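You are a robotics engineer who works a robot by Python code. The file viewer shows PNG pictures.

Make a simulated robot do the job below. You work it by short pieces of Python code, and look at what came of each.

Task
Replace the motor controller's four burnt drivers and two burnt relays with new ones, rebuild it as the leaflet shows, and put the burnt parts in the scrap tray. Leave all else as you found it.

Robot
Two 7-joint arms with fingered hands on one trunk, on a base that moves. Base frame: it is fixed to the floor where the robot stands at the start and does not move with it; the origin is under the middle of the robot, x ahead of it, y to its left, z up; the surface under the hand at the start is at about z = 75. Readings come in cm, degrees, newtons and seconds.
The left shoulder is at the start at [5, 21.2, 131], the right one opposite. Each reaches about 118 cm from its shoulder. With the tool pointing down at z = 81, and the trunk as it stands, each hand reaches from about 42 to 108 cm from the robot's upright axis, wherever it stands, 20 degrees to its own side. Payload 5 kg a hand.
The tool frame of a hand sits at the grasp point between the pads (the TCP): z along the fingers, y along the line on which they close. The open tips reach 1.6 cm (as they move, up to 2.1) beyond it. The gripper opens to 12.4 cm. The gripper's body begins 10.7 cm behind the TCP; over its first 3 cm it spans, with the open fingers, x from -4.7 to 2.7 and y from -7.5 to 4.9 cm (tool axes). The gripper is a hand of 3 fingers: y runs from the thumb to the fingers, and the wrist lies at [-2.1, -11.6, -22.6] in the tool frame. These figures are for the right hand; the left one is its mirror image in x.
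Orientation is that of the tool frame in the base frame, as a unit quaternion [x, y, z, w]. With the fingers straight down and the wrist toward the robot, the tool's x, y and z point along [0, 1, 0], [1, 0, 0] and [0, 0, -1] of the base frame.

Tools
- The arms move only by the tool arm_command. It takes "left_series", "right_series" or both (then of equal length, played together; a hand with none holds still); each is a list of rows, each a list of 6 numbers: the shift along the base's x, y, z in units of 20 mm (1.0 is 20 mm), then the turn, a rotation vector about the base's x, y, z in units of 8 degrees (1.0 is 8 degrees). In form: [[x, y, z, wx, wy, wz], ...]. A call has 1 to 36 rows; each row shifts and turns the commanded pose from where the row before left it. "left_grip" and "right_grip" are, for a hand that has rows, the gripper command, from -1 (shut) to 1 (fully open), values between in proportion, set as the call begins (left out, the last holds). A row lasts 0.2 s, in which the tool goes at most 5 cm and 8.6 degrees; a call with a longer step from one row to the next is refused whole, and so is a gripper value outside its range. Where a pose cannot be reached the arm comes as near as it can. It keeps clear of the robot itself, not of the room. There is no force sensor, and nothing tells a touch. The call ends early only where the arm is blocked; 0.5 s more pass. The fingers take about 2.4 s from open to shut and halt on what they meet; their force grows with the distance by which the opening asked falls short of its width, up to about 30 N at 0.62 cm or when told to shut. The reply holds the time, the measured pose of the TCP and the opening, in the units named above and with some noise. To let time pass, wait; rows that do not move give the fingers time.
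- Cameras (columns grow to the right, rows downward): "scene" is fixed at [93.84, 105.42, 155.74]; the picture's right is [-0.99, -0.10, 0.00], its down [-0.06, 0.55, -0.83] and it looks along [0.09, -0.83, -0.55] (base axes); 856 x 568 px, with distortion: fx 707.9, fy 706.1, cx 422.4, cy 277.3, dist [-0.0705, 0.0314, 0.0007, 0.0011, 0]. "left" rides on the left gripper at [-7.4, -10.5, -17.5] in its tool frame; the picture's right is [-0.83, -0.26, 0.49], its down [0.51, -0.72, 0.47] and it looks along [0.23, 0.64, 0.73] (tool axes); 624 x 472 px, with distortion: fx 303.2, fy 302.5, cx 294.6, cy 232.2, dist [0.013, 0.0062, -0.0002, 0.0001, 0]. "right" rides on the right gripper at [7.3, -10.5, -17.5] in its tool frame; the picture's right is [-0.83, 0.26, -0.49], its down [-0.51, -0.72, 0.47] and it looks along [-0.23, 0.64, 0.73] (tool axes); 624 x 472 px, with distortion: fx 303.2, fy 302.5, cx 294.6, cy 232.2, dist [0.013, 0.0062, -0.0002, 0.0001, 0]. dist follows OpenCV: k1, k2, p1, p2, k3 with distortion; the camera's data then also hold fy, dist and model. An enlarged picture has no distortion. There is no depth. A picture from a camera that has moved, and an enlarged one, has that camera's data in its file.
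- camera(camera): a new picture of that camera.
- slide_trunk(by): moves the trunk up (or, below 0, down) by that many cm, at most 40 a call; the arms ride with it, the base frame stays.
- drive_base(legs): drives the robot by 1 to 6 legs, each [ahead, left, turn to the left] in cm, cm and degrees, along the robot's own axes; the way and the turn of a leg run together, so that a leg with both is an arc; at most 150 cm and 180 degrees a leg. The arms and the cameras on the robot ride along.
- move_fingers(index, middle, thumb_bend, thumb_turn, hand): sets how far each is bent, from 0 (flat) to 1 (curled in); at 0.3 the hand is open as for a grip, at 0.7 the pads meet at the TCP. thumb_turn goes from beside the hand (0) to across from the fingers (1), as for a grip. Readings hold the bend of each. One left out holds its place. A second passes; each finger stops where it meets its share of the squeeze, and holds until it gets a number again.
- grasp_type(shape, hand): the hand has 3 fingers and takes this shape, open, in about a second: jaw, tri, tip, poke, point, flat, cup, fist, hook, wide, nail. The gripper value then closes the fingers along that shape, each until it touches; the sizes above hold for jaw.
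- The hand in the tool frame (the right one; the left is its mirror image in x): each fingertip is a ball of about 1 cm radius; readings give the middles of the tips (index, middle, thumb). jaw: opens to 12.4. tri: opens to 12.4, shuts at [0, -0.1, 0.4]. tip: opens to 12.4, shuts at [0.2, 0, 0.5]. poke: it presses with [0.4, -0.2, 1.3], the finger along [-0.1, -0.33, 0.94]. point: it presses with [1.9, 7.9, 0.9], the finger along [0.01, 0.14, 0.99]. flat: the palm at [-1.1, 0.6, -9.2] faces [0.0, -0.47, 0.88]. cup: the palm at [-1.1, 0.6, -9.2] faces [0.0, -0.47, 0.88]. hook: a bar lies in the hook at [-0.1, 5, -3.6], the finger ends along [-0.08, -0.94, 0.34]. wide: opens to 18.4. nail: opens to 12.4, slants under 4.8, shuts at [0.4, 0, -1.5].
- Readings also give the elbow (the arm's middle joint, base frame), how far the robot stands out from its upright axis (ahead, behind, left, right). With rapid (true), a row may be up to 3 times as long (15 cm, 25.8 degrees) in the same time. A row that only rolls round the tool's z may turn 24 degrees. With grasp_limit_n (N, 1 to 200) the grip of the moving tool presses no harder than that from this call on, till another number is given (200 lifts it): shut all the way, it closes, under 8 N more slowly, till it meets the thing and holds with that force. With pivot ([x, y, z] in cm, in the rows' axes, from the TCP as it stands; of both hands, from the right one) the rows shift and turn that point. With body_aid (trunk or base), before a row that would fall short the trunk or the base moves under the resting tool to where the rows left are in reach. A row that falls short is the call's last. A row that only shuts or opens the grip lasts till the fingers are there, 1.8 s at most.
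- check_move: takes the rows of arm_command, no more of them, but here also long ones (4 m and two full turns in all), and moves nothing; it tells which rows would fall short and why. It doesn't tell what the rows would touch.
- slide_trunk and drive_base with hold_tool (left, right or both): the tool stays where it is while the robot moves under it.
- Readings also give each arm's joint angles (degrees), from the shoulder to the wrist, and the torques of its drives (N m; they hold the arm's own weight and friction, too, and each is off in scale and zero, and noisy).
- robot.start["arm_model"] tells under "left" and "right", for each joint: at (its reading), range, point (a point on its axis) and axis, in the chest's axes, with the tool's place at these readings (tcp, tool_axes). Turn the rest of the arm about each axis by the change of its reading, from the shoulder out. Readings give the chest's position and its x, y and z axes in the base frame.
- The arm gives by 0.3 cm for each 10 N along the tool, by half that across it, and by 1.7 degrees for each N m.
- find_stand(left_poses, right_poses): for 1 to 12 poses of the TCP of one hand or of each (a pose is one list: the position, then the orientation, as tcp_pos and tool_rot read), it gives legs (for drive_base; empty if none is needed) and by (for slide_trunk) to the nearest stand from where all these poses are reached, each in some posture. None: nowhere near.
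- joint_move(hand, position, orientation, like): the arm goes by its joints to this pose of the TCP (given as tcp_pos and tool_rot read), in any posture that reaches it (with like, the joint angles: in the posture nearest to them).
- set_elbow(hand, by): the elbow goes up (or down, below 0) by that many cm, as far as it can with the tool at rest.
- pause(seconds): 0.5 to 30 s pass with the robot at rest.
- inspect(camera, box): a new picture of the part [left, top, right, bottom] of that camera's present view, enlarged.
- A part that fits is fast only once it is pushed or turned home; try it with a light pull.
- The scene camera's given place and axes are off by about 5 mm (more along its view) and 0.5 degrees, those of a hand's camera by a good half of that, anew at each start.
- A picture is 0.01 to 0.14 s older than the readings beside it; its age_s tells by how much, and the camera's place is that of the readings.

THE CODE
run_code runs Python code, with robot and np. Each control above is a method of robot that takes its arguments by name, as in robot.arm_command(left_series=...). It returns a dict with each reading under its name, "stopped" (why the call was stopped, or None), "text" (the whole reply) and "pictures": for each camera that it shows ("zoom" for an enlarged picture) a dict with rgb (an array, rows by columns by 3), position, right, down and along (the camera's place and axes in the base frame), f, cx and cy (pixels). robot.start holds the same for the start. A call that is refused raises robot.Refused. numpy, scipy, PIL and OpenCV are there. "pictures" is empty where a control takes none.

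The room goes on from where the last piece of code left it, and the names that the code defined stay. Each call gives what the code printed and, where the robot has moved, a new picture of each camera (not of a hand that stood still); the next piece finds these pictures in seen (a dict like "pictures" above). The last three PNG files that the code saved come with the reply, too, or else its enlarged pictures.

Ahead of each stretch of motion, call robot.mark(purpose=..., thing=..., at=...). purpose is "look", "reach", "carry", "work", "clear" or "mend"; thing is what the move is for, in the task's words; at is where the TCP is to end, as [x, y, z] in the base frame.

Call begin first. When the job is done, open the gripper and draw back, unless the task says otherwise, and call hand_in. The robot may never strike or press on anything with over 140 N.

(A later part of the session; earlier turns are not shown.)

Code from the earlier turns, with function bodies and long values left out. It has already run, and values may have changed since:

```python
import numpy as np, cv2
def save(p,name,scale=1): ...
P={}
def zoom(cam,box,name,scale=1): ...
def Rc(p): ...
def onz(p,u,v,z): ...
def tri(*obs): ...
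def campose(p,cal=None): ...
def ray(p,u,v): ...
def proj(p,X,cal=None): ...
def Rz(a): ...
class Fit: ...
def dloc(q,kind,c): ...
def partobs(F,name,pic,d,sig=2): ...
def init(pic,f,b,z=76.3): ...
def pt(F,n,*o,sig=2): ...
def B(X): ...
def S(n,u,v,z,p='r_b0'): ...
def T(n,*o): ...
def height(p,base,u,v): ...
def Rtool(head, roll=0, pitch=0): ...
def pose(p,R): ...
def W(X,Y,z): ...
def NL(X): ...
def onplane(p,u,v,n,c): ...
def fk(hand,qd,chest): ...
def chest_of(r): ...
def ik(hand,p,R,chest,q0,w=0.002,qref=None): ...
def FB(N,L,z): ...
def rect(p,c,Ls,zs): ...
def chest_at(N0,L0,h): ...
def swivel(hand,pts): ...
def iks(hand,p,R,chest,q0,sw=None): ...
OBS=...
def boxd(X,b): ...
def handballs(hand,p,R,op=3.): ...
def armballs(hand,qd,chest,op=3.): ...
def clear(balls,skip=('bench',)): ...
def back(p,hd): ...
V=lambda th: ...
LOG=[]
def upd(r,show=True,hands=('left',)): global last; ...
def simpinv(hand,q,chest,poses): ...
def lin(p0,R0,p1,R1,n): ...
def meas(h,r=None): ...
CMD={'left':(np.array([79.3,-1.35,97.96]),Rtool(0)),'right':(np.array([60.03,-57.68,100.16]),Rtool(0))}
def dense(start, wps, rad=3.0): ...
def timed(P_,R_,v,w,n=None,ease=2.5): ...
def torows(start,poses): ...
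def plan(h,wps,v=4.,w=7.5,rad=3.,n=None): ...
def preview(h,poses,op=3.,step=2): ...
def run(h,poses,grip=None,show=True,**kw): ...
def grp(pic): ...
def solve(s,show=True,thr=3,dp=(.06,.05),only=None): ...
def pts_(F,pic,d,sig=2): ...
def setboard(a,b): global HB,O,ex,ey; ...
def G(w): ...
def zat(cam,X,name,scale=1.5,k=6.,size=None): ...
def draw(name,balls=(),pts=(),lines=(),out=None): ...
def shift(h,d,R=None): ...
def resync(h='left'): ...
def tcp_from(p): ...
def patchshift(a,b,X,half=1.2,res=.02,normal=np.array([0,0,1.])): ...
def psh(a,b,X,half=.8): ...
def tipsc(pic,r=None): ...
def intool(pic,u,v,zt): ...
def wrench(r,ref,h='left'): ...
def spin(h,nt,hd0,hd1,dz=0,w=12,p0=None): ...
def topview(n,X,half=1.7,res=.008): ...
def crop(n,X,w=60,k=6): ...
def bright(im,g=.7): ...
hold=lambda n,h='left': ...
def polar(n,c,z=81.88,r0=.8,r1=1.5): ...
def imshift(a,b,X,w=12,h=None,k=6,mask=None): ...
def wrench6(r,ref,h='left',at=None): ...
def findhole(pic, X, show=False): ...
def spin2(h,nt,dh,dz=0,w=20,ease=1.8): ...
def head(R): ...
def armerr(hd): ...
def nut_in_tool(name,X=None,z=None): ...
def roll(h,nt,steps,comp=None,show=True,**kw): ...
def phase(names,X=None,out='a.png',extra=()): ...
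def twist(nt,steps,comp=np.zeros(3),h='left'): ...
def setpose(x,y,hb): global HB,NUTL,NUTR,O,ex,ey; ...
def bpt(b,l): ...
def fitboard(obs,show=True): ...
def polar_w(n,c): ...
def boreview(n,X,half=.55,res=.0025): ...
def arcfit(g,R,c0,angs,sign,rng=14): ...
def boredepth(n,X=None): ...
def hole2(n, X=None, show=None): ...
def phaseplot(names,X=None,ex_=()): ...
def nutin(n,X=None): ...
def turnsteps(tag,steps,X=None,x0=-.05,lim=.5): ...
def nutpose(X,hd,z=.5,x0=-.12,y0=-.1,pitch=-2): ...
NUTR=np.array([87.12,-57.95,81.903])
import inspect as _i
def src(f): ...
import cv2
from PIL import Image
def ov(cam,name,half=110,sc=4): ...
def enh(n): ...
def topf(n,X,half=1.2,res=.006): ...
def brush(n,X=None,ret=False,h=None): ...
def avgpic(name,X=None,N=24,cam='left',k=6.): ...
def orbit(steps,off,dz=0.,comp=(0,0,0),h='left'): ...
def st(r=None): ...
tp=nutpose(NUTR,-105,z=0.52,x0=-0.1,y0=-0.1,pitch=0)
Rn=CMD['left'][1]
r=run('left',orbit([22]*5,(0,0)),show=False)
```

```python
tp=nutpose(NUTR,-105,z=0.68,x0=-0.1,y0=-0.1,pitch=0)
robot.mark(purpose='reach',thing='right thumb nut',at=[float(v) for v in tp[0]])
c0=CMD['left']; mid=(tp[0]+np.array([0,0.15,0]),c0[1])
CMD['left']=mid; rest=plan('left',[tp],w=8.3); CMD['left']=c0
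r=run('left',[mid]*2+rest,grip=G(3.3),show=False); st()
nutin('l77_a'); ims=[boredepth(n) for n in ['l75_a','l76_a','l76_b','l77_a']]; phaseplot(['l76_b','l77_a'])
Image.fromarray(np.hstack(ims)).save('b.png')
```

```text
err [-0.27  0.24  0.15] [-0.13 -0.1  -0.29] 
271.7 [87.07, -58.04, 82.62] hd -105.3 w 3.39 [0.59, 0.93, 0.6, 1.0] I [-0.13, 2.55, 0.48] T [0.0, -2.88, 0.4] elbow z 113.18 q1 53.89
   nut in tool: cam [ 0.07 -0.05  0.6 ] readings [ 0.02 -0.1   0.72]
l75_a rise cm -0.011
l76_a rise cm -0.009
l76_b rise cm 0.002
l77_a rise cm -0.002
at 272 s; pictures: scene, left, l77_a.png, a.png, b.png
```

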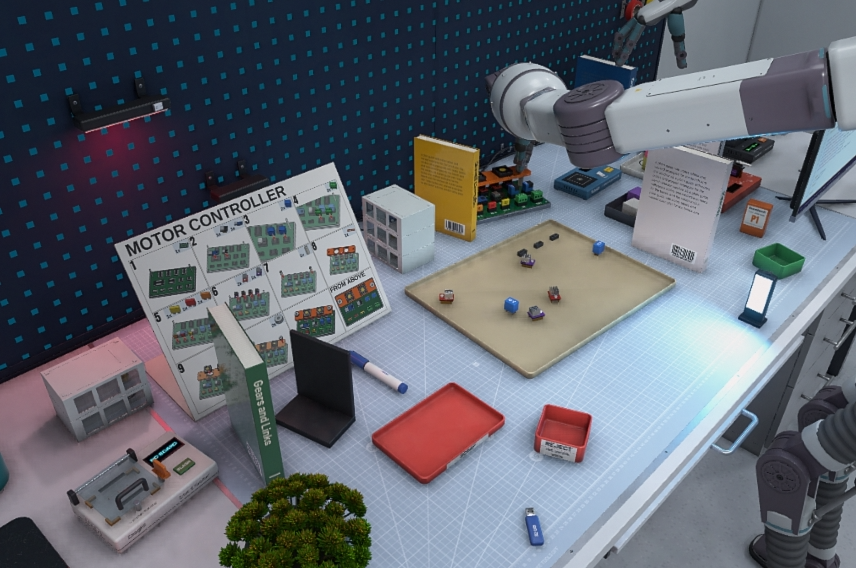

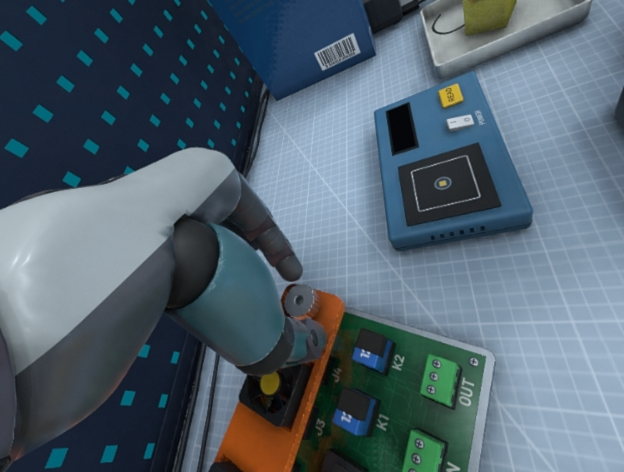

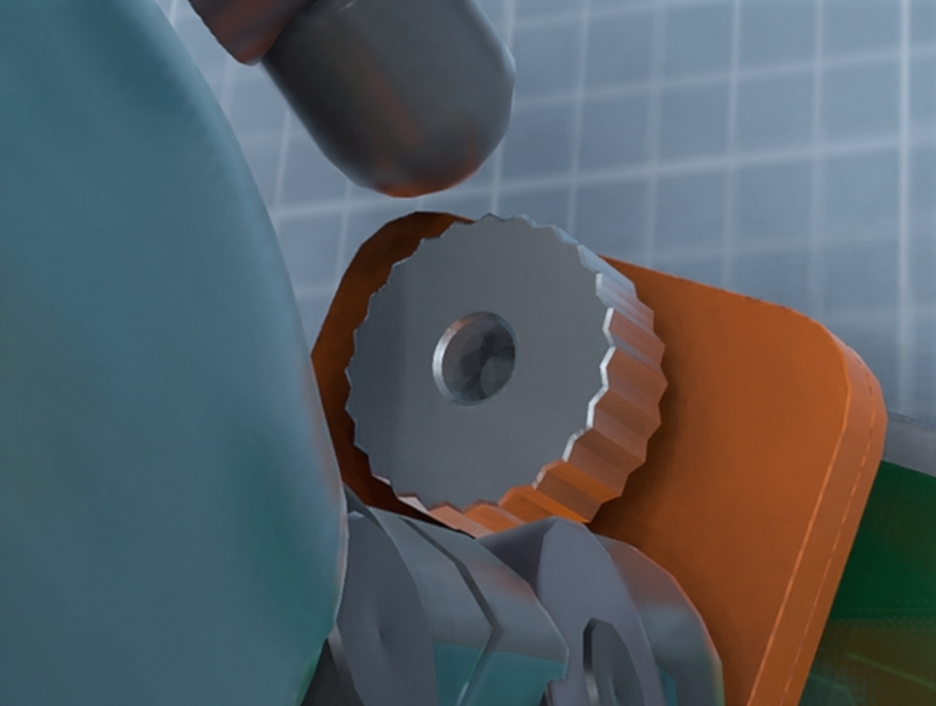

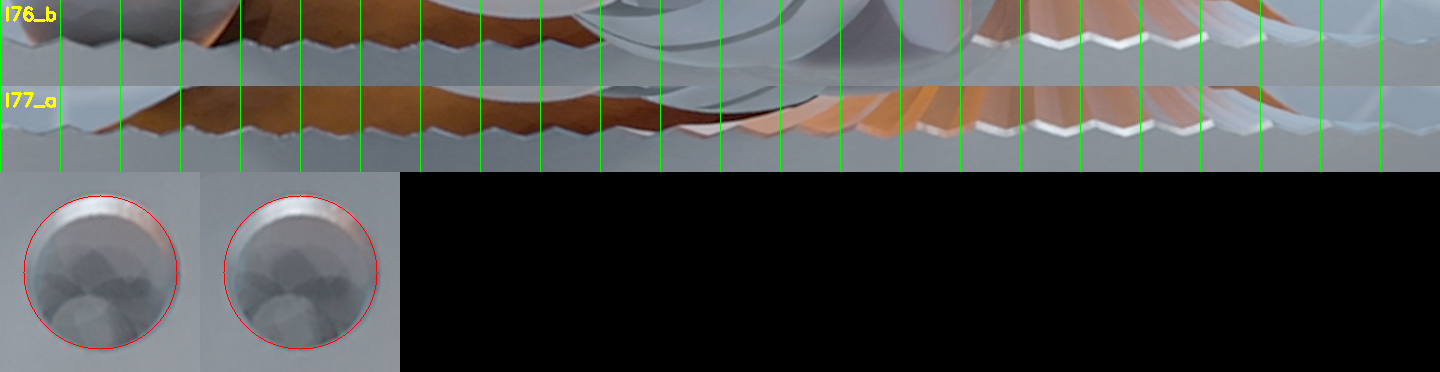

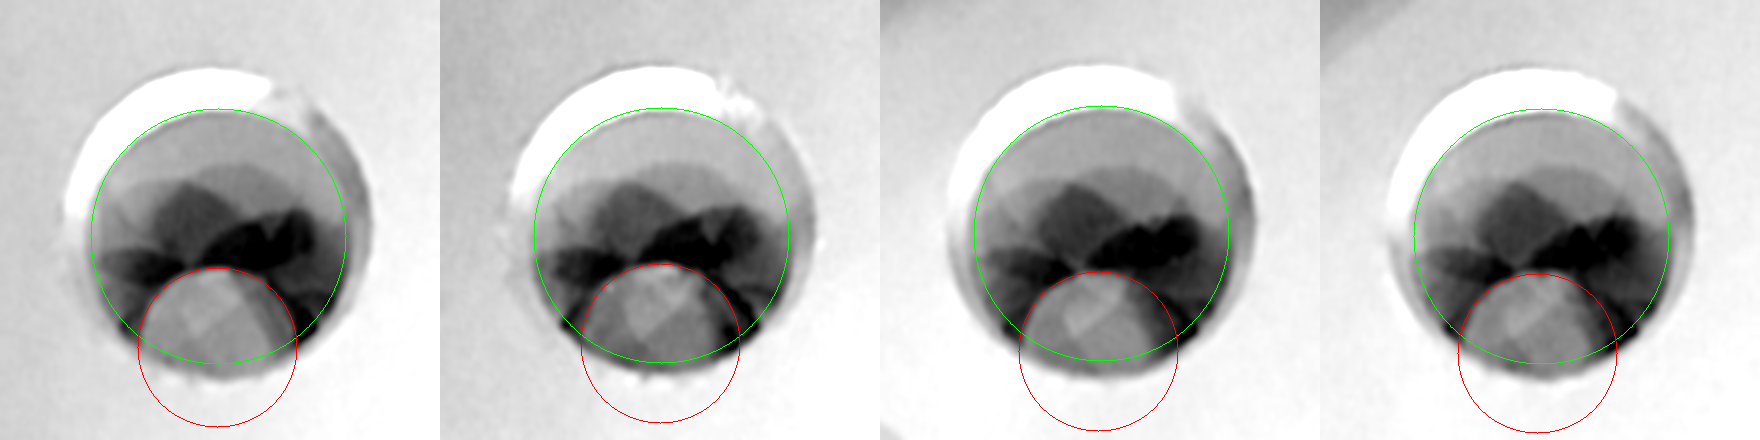

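```python
print(OBS)
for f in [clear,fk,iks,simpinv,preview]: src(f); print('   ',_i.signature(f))
e=LOG[-2]; print(e['left_joint angles'],e['left_elbow'])
```

```text
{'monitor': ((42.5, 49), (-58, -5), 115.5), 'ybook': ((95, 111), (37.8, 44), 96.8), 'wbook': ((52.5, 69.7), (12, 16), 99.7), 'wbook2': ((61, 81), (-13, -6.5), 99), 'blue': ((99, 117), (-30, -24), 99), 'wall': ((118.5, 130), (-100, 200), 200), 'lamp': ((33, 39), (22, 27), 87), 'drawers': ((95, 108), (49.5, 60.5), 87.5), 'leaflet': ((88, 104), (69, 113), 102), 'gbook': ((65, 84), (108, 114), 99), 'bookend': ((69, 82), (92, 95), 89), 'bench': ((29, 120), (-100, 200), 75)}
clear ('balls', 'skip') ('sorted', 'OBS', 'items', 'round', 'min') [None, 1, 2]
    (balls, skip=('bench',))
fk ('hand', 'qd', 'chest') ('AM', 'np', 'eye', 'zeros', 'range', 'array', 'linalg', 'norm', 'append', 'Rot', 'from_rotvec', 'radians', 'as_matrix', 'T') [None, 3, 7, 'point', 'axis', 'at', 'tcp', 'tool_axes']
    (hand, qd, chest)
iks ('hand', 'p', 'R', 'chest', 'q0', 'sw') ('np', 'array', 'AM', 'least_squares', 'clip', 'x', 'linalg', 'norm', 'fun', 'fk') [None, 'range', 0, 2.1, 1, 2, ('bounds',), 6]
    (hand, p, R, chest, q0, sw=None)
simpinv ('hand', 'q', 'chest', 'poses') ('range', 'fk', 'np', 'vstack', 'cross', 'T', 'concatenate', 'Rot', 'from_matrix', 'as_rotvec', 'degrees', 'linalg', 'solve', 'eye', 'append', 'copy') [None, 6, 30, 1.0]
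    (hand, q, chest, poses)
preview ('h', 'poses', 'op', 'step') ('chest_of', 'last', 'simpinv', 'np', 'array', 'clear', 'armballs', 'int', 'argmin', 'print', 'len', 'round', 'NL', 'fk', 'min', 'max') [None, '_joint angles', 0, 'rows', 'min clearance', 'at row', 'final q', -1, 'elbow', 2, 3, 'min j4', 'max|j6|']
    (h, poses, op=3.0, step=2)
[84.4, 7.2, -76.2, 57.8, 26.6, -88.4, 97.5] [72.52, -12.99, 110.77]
at 272 s; pictures: none, as the robot has not moved
```

```python
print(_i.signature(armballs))
e=LOG[-2]
print(clear(armballs('left',np.array(e['left_joint angles']),chest_of(e))))
print(clear(armballs('left',np.array(last['left_joint angles']),chest_of(last))), last['left_joint angles'])
```

```text
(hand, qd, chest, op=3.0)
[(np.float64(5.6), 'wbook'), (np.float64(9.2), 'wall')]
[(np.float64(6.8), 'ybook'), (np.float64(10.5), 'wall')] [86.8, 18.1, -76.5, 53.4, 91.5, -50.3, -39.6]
at 272 s; pictures: none, as the robot has not moved
```

```python
robot.mark(purpose='work',thing='right thumb nut',at=[87.2,-58.1,82.45])
Rn=CMD['left'][1]
r=run('left',[shift('left',Rn[:,0]*0.18+Rn[:,1]*0.05+np.array([0,0,-0.16]))]*9,grip=-1,show=False); st()
nutin('l77_s')
r=run('left',orbit([21.5]*4,(0,0),comp=(0.08,0.25,0)),show=False); st()
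nutin('l77_0'); phaseplot(['l77_a','l77_s','l77_0']); boredepth('l77_0')
```

```text
err [-0.15  0.28  0.21] [-0.11  0.01 -0.17] 
274.0 [87.35, -58.1, 82.52] hd -105.2 w 1.23 [0.66, 1.0, 0.67, 1.0] I [-0.42, 1.49, 0.51] T [0.05, -1.73, 0.43] elbow z 112.99 q1 54.31
   nut in tool: cam [-0.13 -0.04  0.54] readings [-0.26 -0.09  0.62]
  err [-0.2   0.41  0.07] [-0.45  0.24  0.04] 
275.5 [87.38, -57.72, 82.38] hd -19.0 w 1.24 [0.67, 1.0, 0.66, 1.0] I [-0.25, 1.39, 0.34] T [0.55, -1.73, 0.32] elbow z 107.05 q1 53.01
   nut in tool: cam [-0.28 -0.21  0.49] readings [-0.3  -0.17  0.48]
l77_0 rise cm 0.08
at 276 s; pictures: scene, left, l77_s.png, l77_0.png, a.png
```

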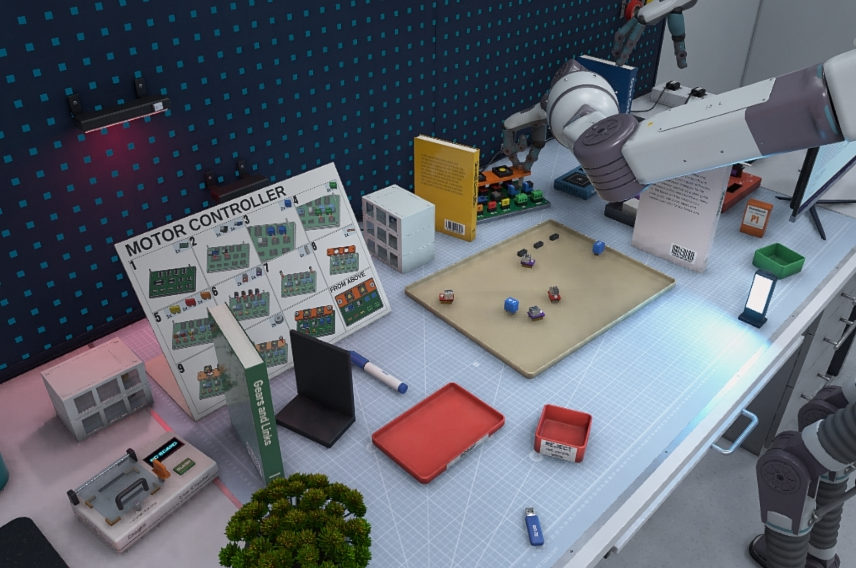

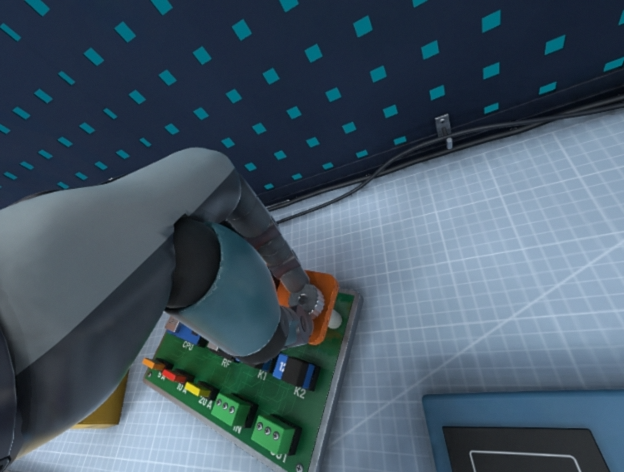

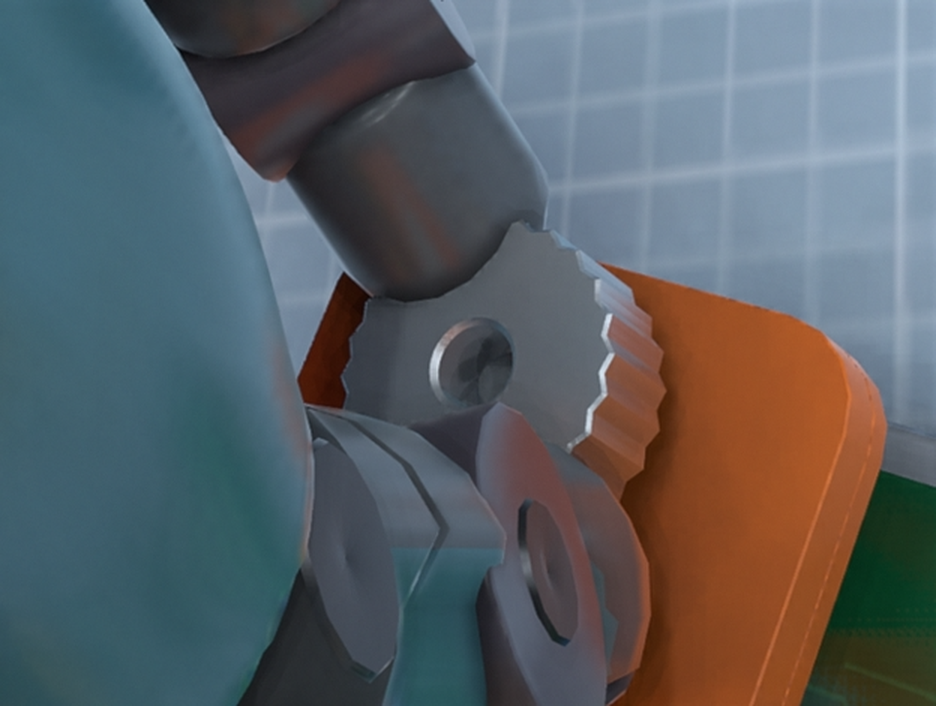

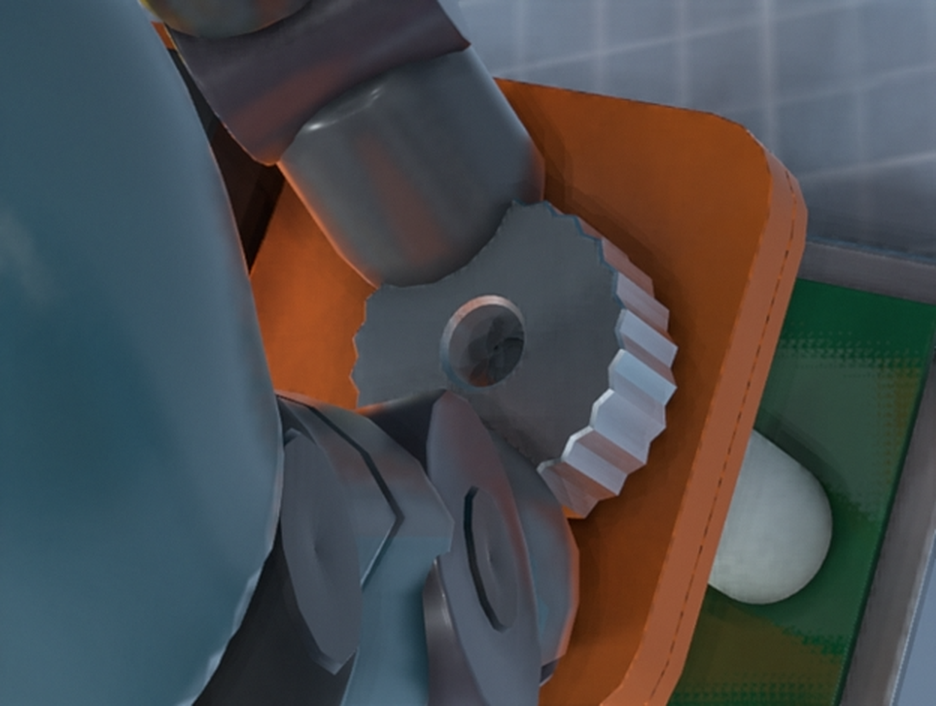

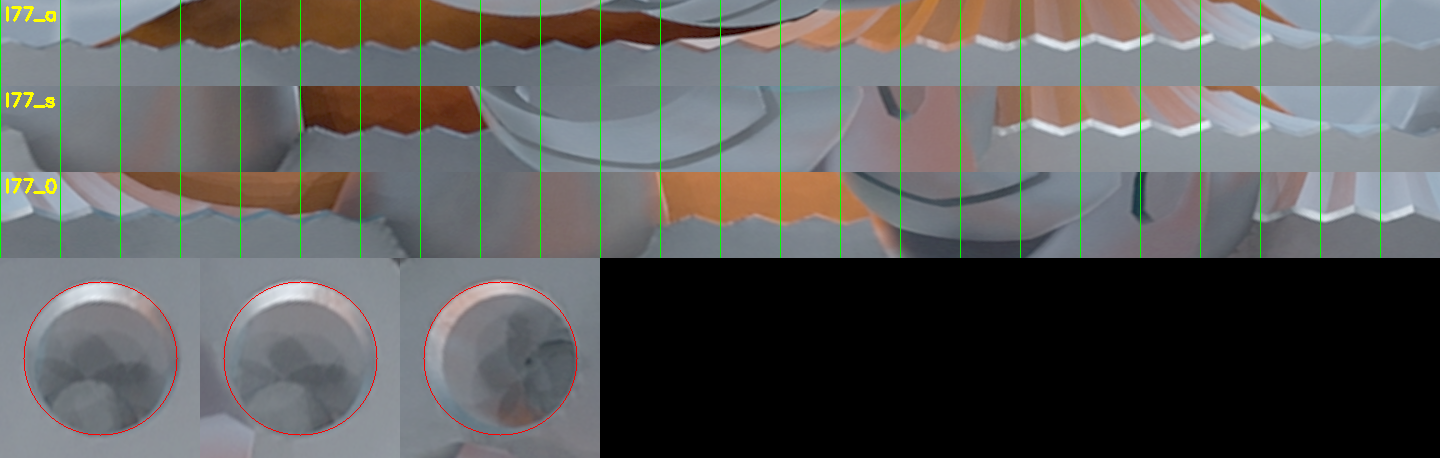

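```python
print(clear(armballs('left',np.array(last['left_joint angles']),chest_of(last))), last['left_joint angles'])
avgpic('av2',N=12)
P['av2']['rgb']=P['av2']['rgb'].round().astype(np.uint8)
ims=[boredepth(n) for n in ['l77_s','l76_0','av2','l71_0']]
Image.fromarray(np.hstack(ims)).save('b.png')
```

```text
[(np.float64(5.7), 'wbook'), (np.float64(8.8), 'wall')] [77.7, 12.8, -66.5, 67.3, 20.2, -78.3, 73.8]
l77_s rise cm 0.014
l76_0 rise cm 0.021
av2 rise cm 0.082
l71_0 rise cm 0.048
at 276 s; pictures: b.png
```

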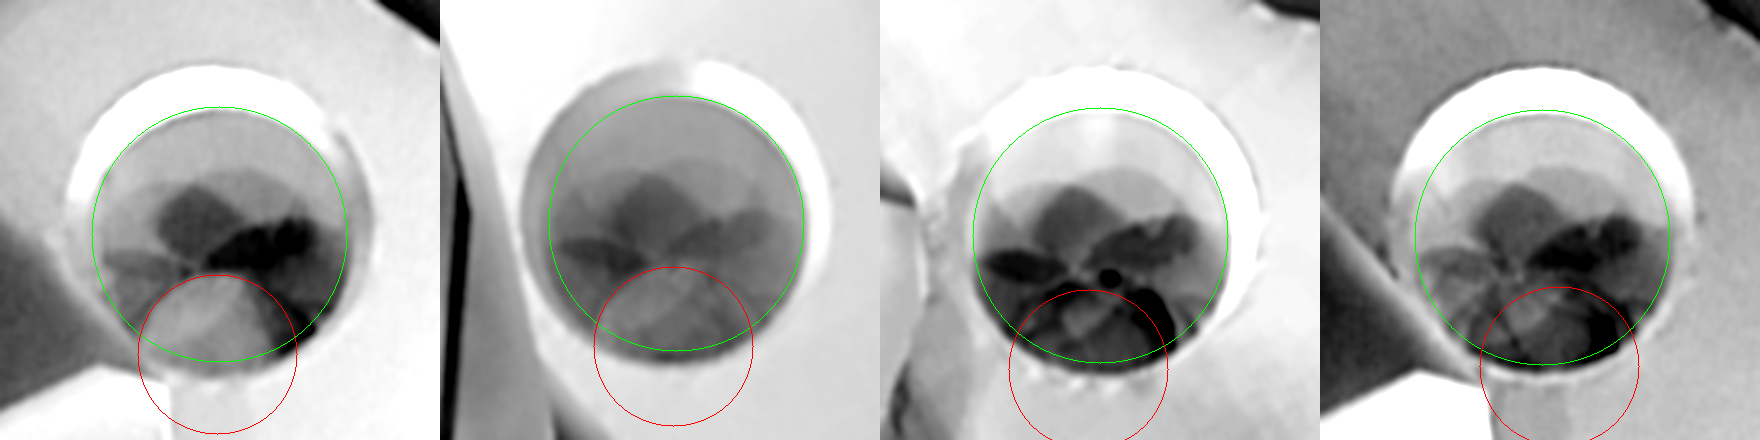

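```python
tp=nutpose(NUTR,-105,z=0.68,x0=-0.08,y0=-0.1,pitch=0)
robot.mark(purpose='reach',thing='right thumb nut',at=[float(v) for v in tp[0]])
c0=CMD['left']; mid=(tp[0]+np.array([0,0.1,0]),c0[1])
CMD['left']=mid; rest=plan('left',[tp],w=8.3); CMD['left']=c0
r=run('left',[mid]*2+rest,grip=G(3.3),show=False); st()
nutin('l78_a'); ims=[boredepth(n) for n in ['l77_a','l78_a']]; phaseplot(['l77_a','l77_0','l78_a'])
Image.fromarray(np.hstack(ims)).save('b.png')
```

```text
err [-0.29  0.18  0.02] [-0.23  0.03  0.18] 
278.6 [87.03, -58.1, 82.49] hd -104.8 w 3.59 [0.59, 0.93, 0.59, 1.0] I [-0.07, 2.7, 0.53] T [0.05, -2.79, 0.28] elbow z 110.15 q1 54.14
   nut in tool: cam [ 0.09 -0.01  0.62] readings [ 0.05 -0.17  0.59]
l77_a rise cm -0.002
l78_a rise cm 0.0
at 279 s; pictures: scene, left, l78_a.png, a.png, b.png
```

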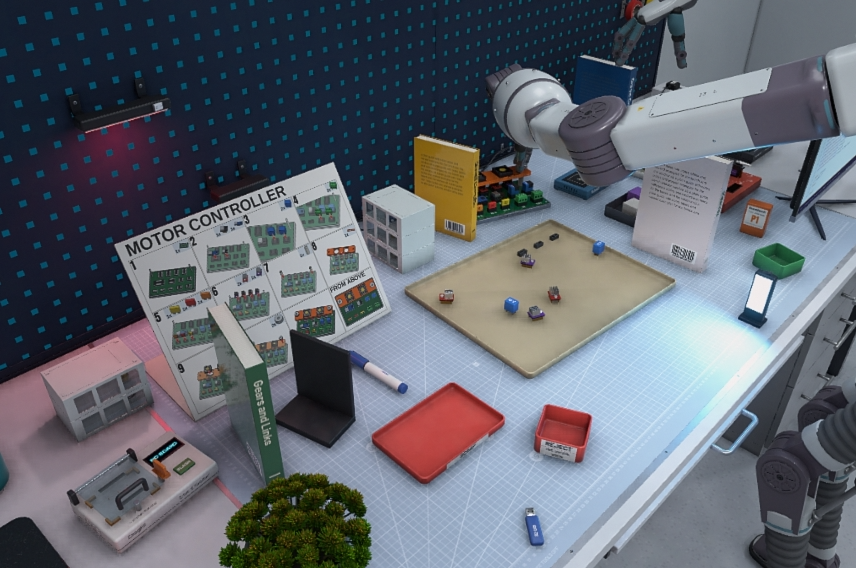

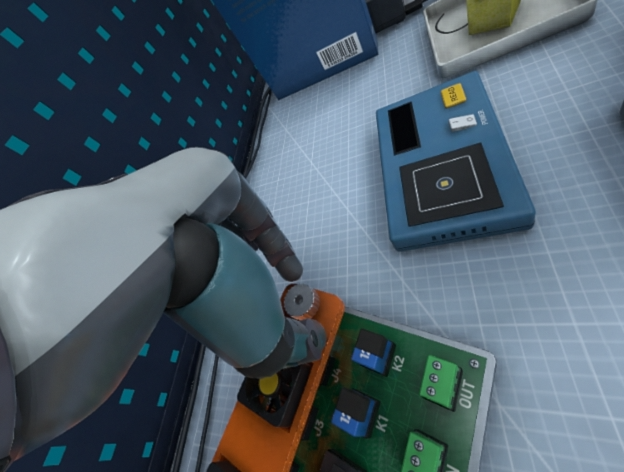

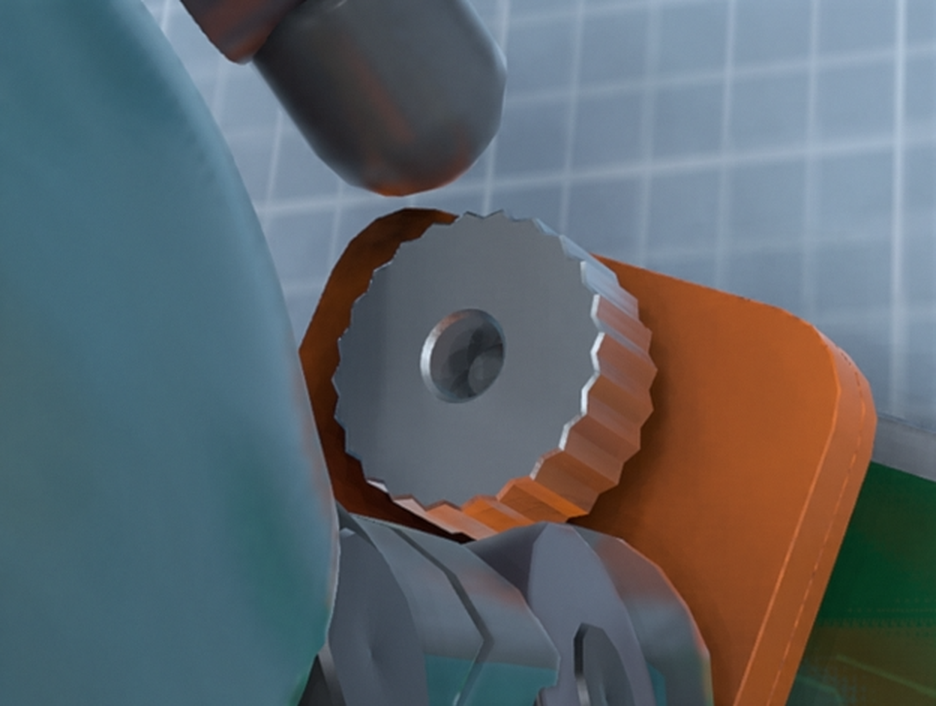

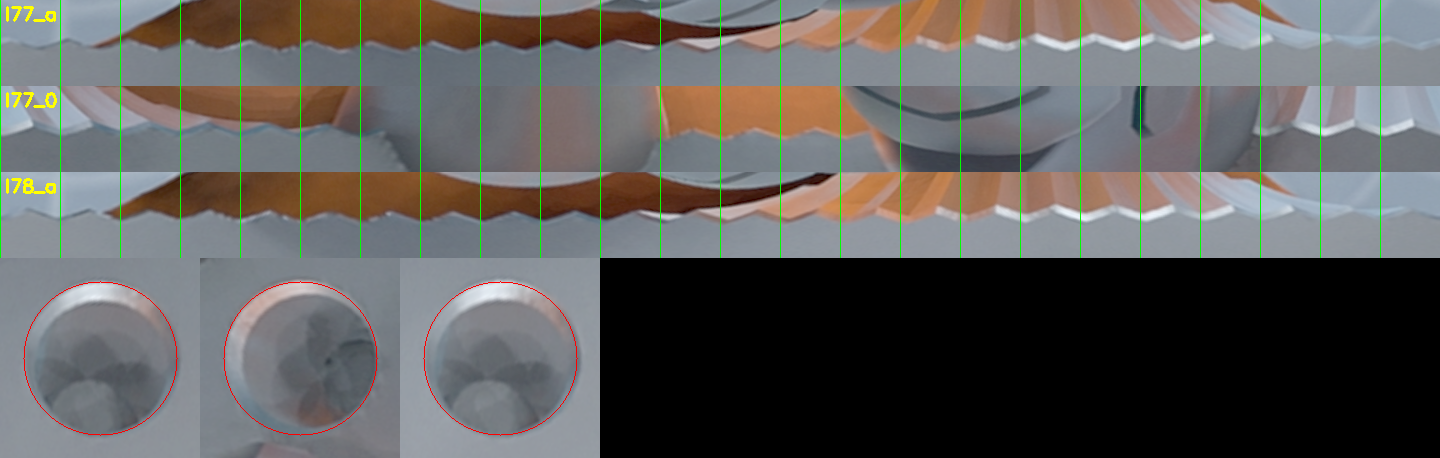

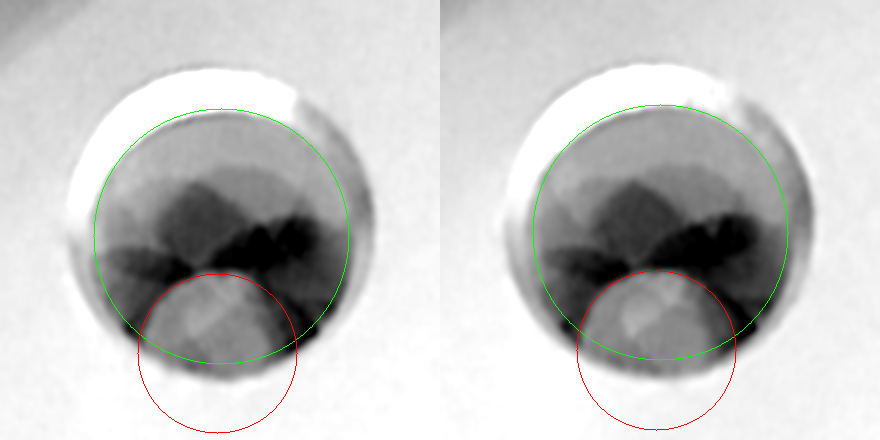

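```python
def avgbox(name,box,N=10,cam='scene',scale=1.6):
    zs=[robot.inspect(camera=cam,box=box)['pictures']['zoom'] for i in range(N)]
    z=dict(zs[-1]); z['rgb']=np.mean([s['rgb'] for s in zs],0).round().astype(np.uint8); z['scale']=scale; z['cam']=cam; P[name]=z
    Image.fromarray(cv2.resize(z['rgb'],None,fx=scale,fy=scale,interpolation=cv2.INTER_CUBIC)).save(name+'.png')
avgbox('lf1',[185,300,327,395]); avgbox('lf2',[255,235,397,330])
```

```text
at 279 s; pictures: lf1.png, lf2.png
```

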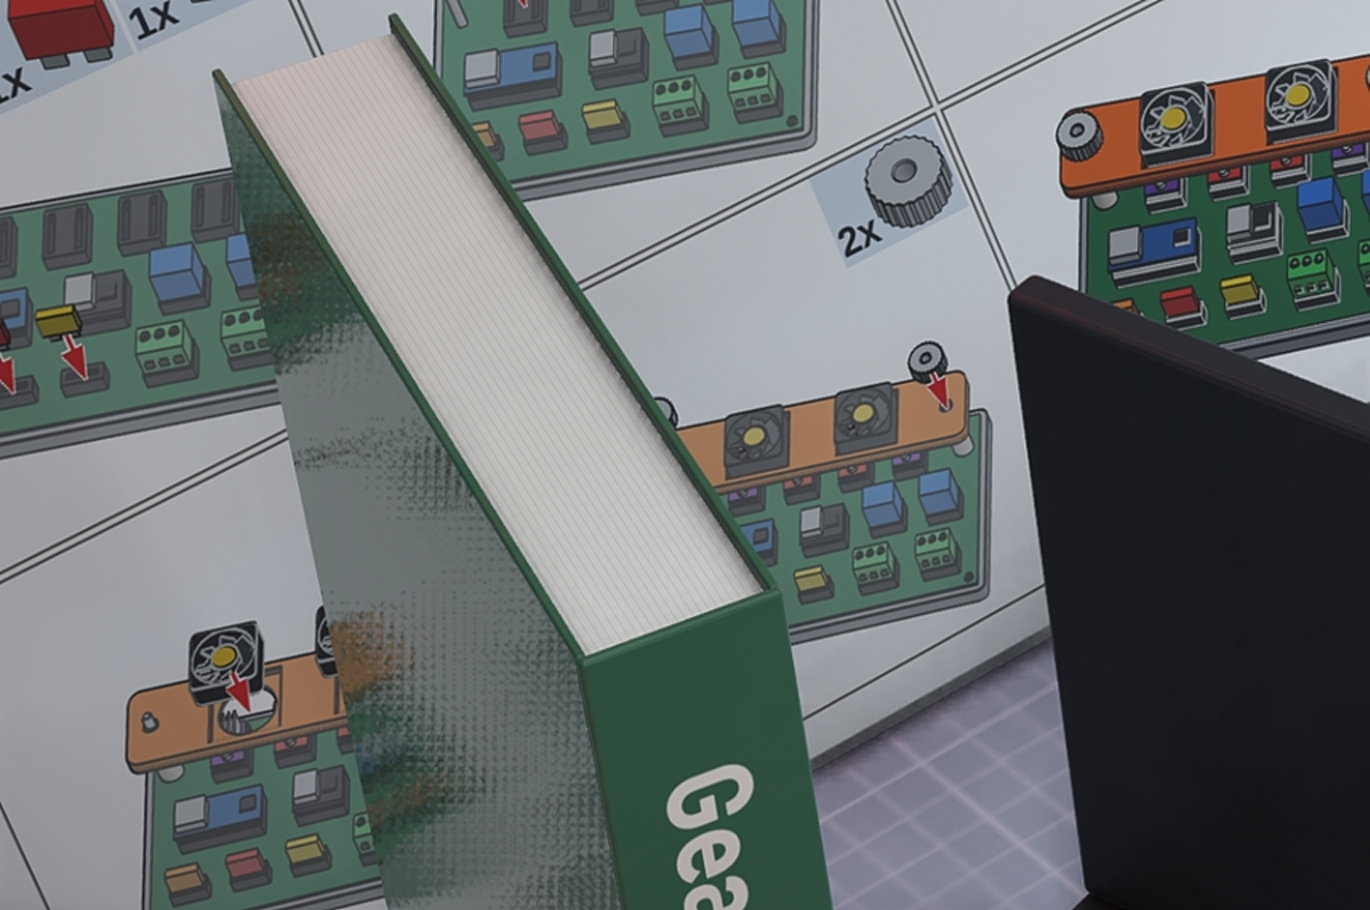

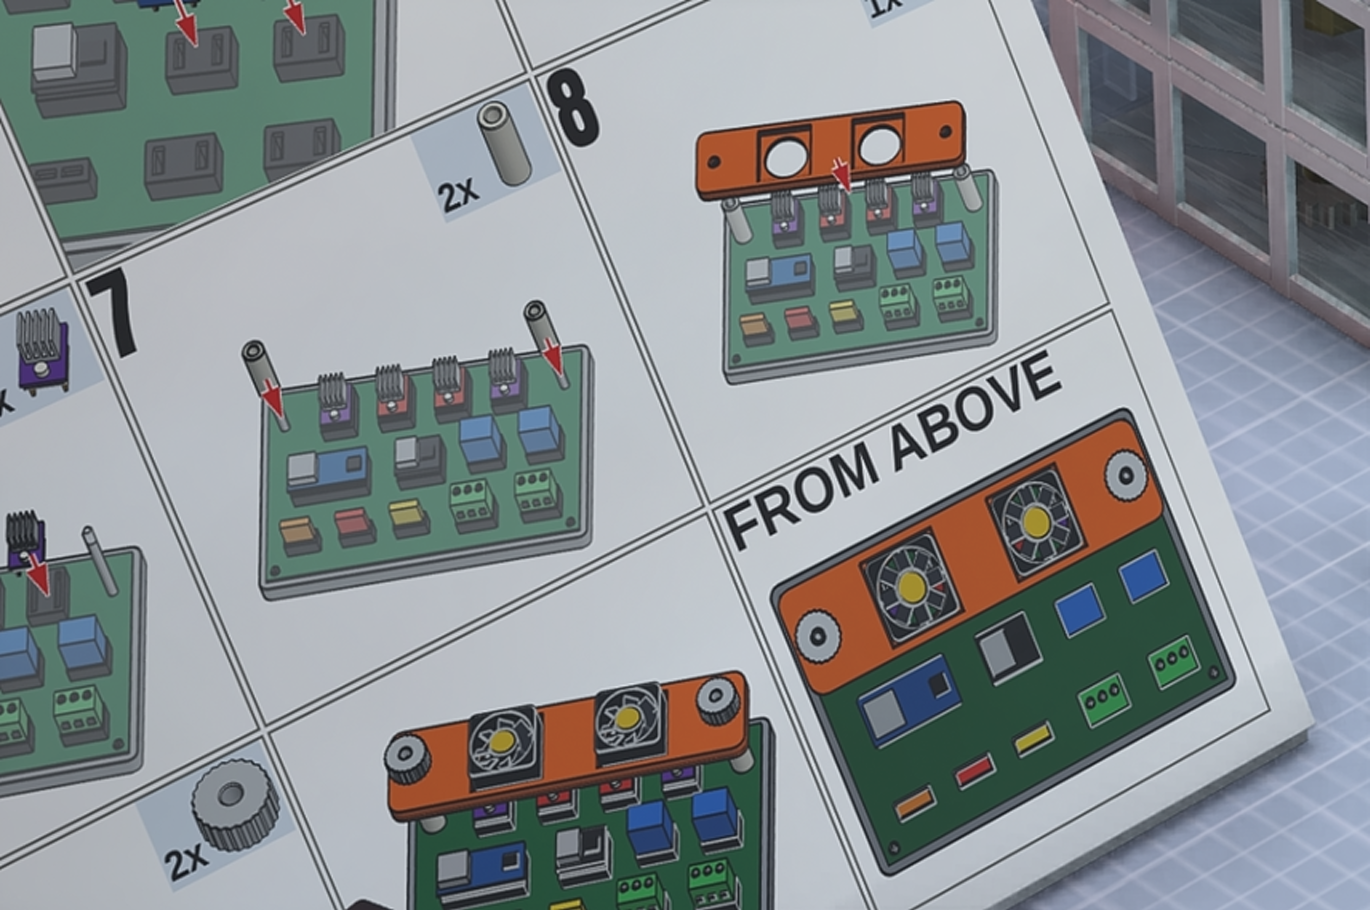

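```python
tp=nutpose(NUTR,-100,z=-1.5,x0=-0.38,y0=-0.2,pitch=0); print(tp[0])
up=(np.array([tp[0][0],tp[0][1],85.1]),tp[1])
robot.mark(purpose='reach',thing='right thumb nut',at=[float(v) for v in tp[0]])
c0=CMD['left']
r=run('left',[(c0[0]+[0,0,1.3],c0[1]),up],show=False); st()
r=robot.set_elbow(hand='left',by=7); upd(r)
r=robot.grasp_type(shape='nail',hand='left'); upd(r)
r=run('left',[up]*9,grip=G(3.3),show=False); st()
nutin('l79_a')
```

```text
[ 87.609 -58.423  80.293]
  err [-0.26  0.15  0.13] [ 0.23 -0.02  0.02] 
279.5 [87.35, -58.27, 85.23] hd -100.0 w 3.59 [0.59, 0.93, 0.59, 1.0] I [-0.18, 2.65, 0.47] T [0.05, -2.79, 0.28] elbow z 111.1 q1 53.22
t 280.9 stopped None | chest [22.71, -1.04, 131.53] [20.2, 0.93, -41.4]
  left [87.28, -58.19, 85.2] [0.996, -0.088, 0.0, -0.002] w 3.59 tip bend [0.59, 0.93, 0.59, 1.0] 
   tips [[-0.18, 2.65, 0.47], [1.23, -0.47, -5.72], [0.05, -2.79, 0.28]] 
   q [94.8, 20.3, -91.4, 57.4, 99.1, -43.0, -29.9] elbow [80.56, -5.84, 118.43] 
   tq [54.05, 2.13, 17.41, 2.47, 0.4, -0.1, 0.0]
t 281.8 stopped None | chest [22.68, -1.03, 131.54] [20.2, 0.93, -41.4]
  left [87.25, -58.2, 85.22] [0.996, -0.088, 0.0, -0.002] w 10.9 nail bend [0.31, 0.93, 0.34, 0.97] 
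   tips [[-0.05, 6.97, 0.34], [1.22, -0.4, -5.7], [0.01, -7.13, 0.24]] 
   q [94.7, 20.3, -91.3, 57.3, 99.1, -43.0, -29.9] elbow [80.56, -5.84, 118.43] 
   tq [54.43, 2.36, 17.36, 2.9, 0.21, -0.01, 0.0]
  err [-0.36  0.22  0.11] [ 0.23 -0.02 -0.1 ] 
285.4 [87.25, -58.2, 85.21] hd -100.1 w 3.3 [0.7, 0.93, 0.5, 1.0] I [-0.47, 2.78, -1.39] T [-0.33, -2.74, -1.72] elbow z 118.43 q1 54.6
   nut in tool: cam [-0.14 -0.13  3.37] readings [-0.17 -0.21  3.31]
at 285 s; pictures: scene, left, l79_a.png
```

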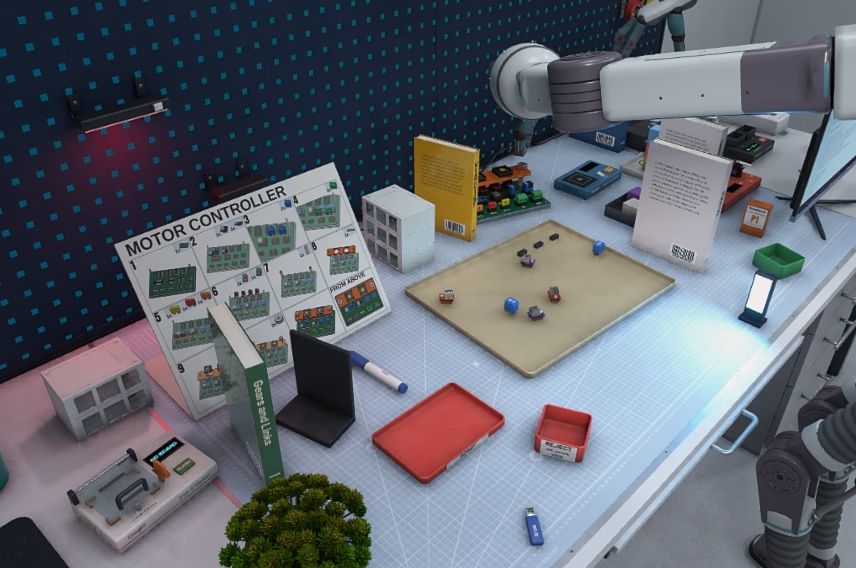

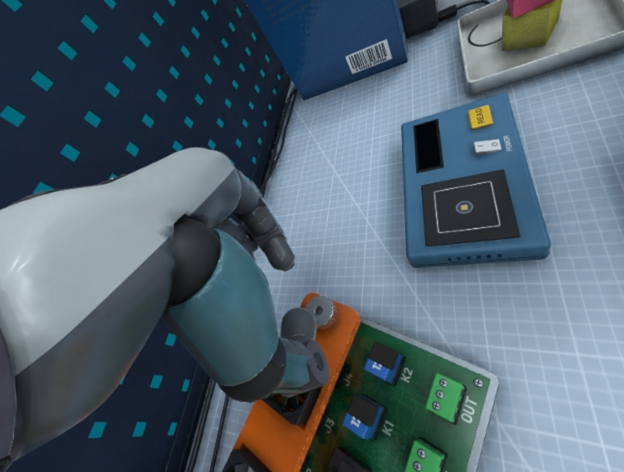

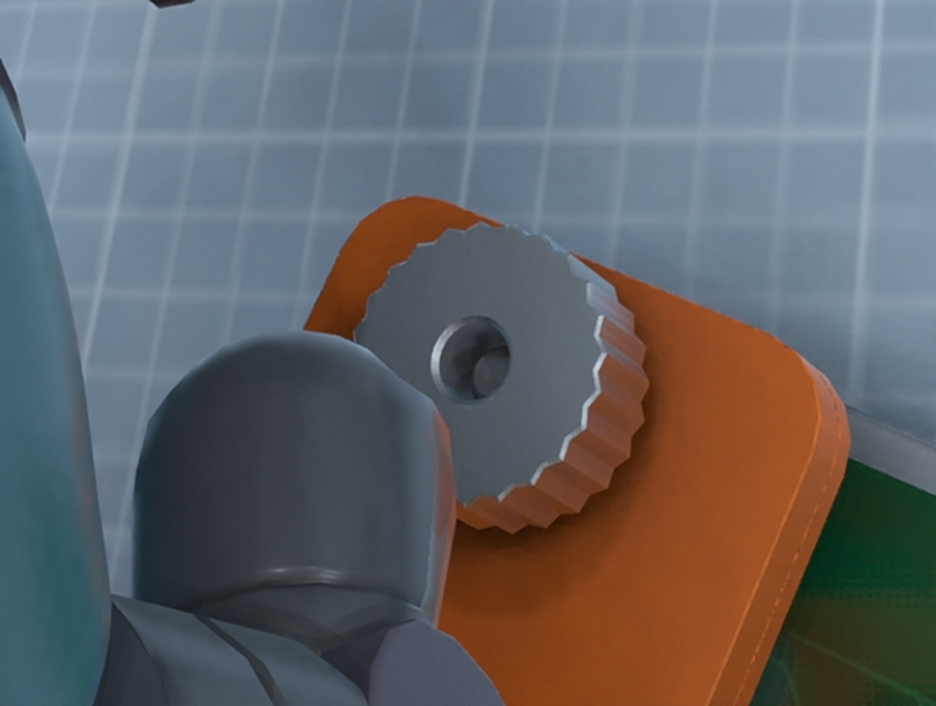

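```python
zat('right',NUTR+[0,0,2],'r79_a',scale=1.5,k=5)
Rn=CMD['left'][1]
tgt=shift('left',Rn[:,0]*0.2+np.array([0,0,80.25-85.1]))
r=run('left',plan('left',[tgt],n=4)+[tgt],show=False); st()
nutin('l79_b'); zat('right',NUTR,'r79_b',scale=1.5,k=6)
```

```text
err [-0.32  0.24  0.18] [ 0.23 -0.02 -0.1 ] 
286.8 [87.49, -58.22, 80.43] hd -100.1 w 3.3 [0.7, 0.93, 0.5, 1.0] I [-0.47, 2.78, -1.39] T [-0.33, -2.74, -1.72] elbow z 115.68 q1 54.32
   nut in tool: cam [-0.47 -0.12 -1.58] readings [-0.41 -0.21 -1.47]
at 287 s; pictures: scene, left, r79_a.png, l79_b.png, r79_b.png
```

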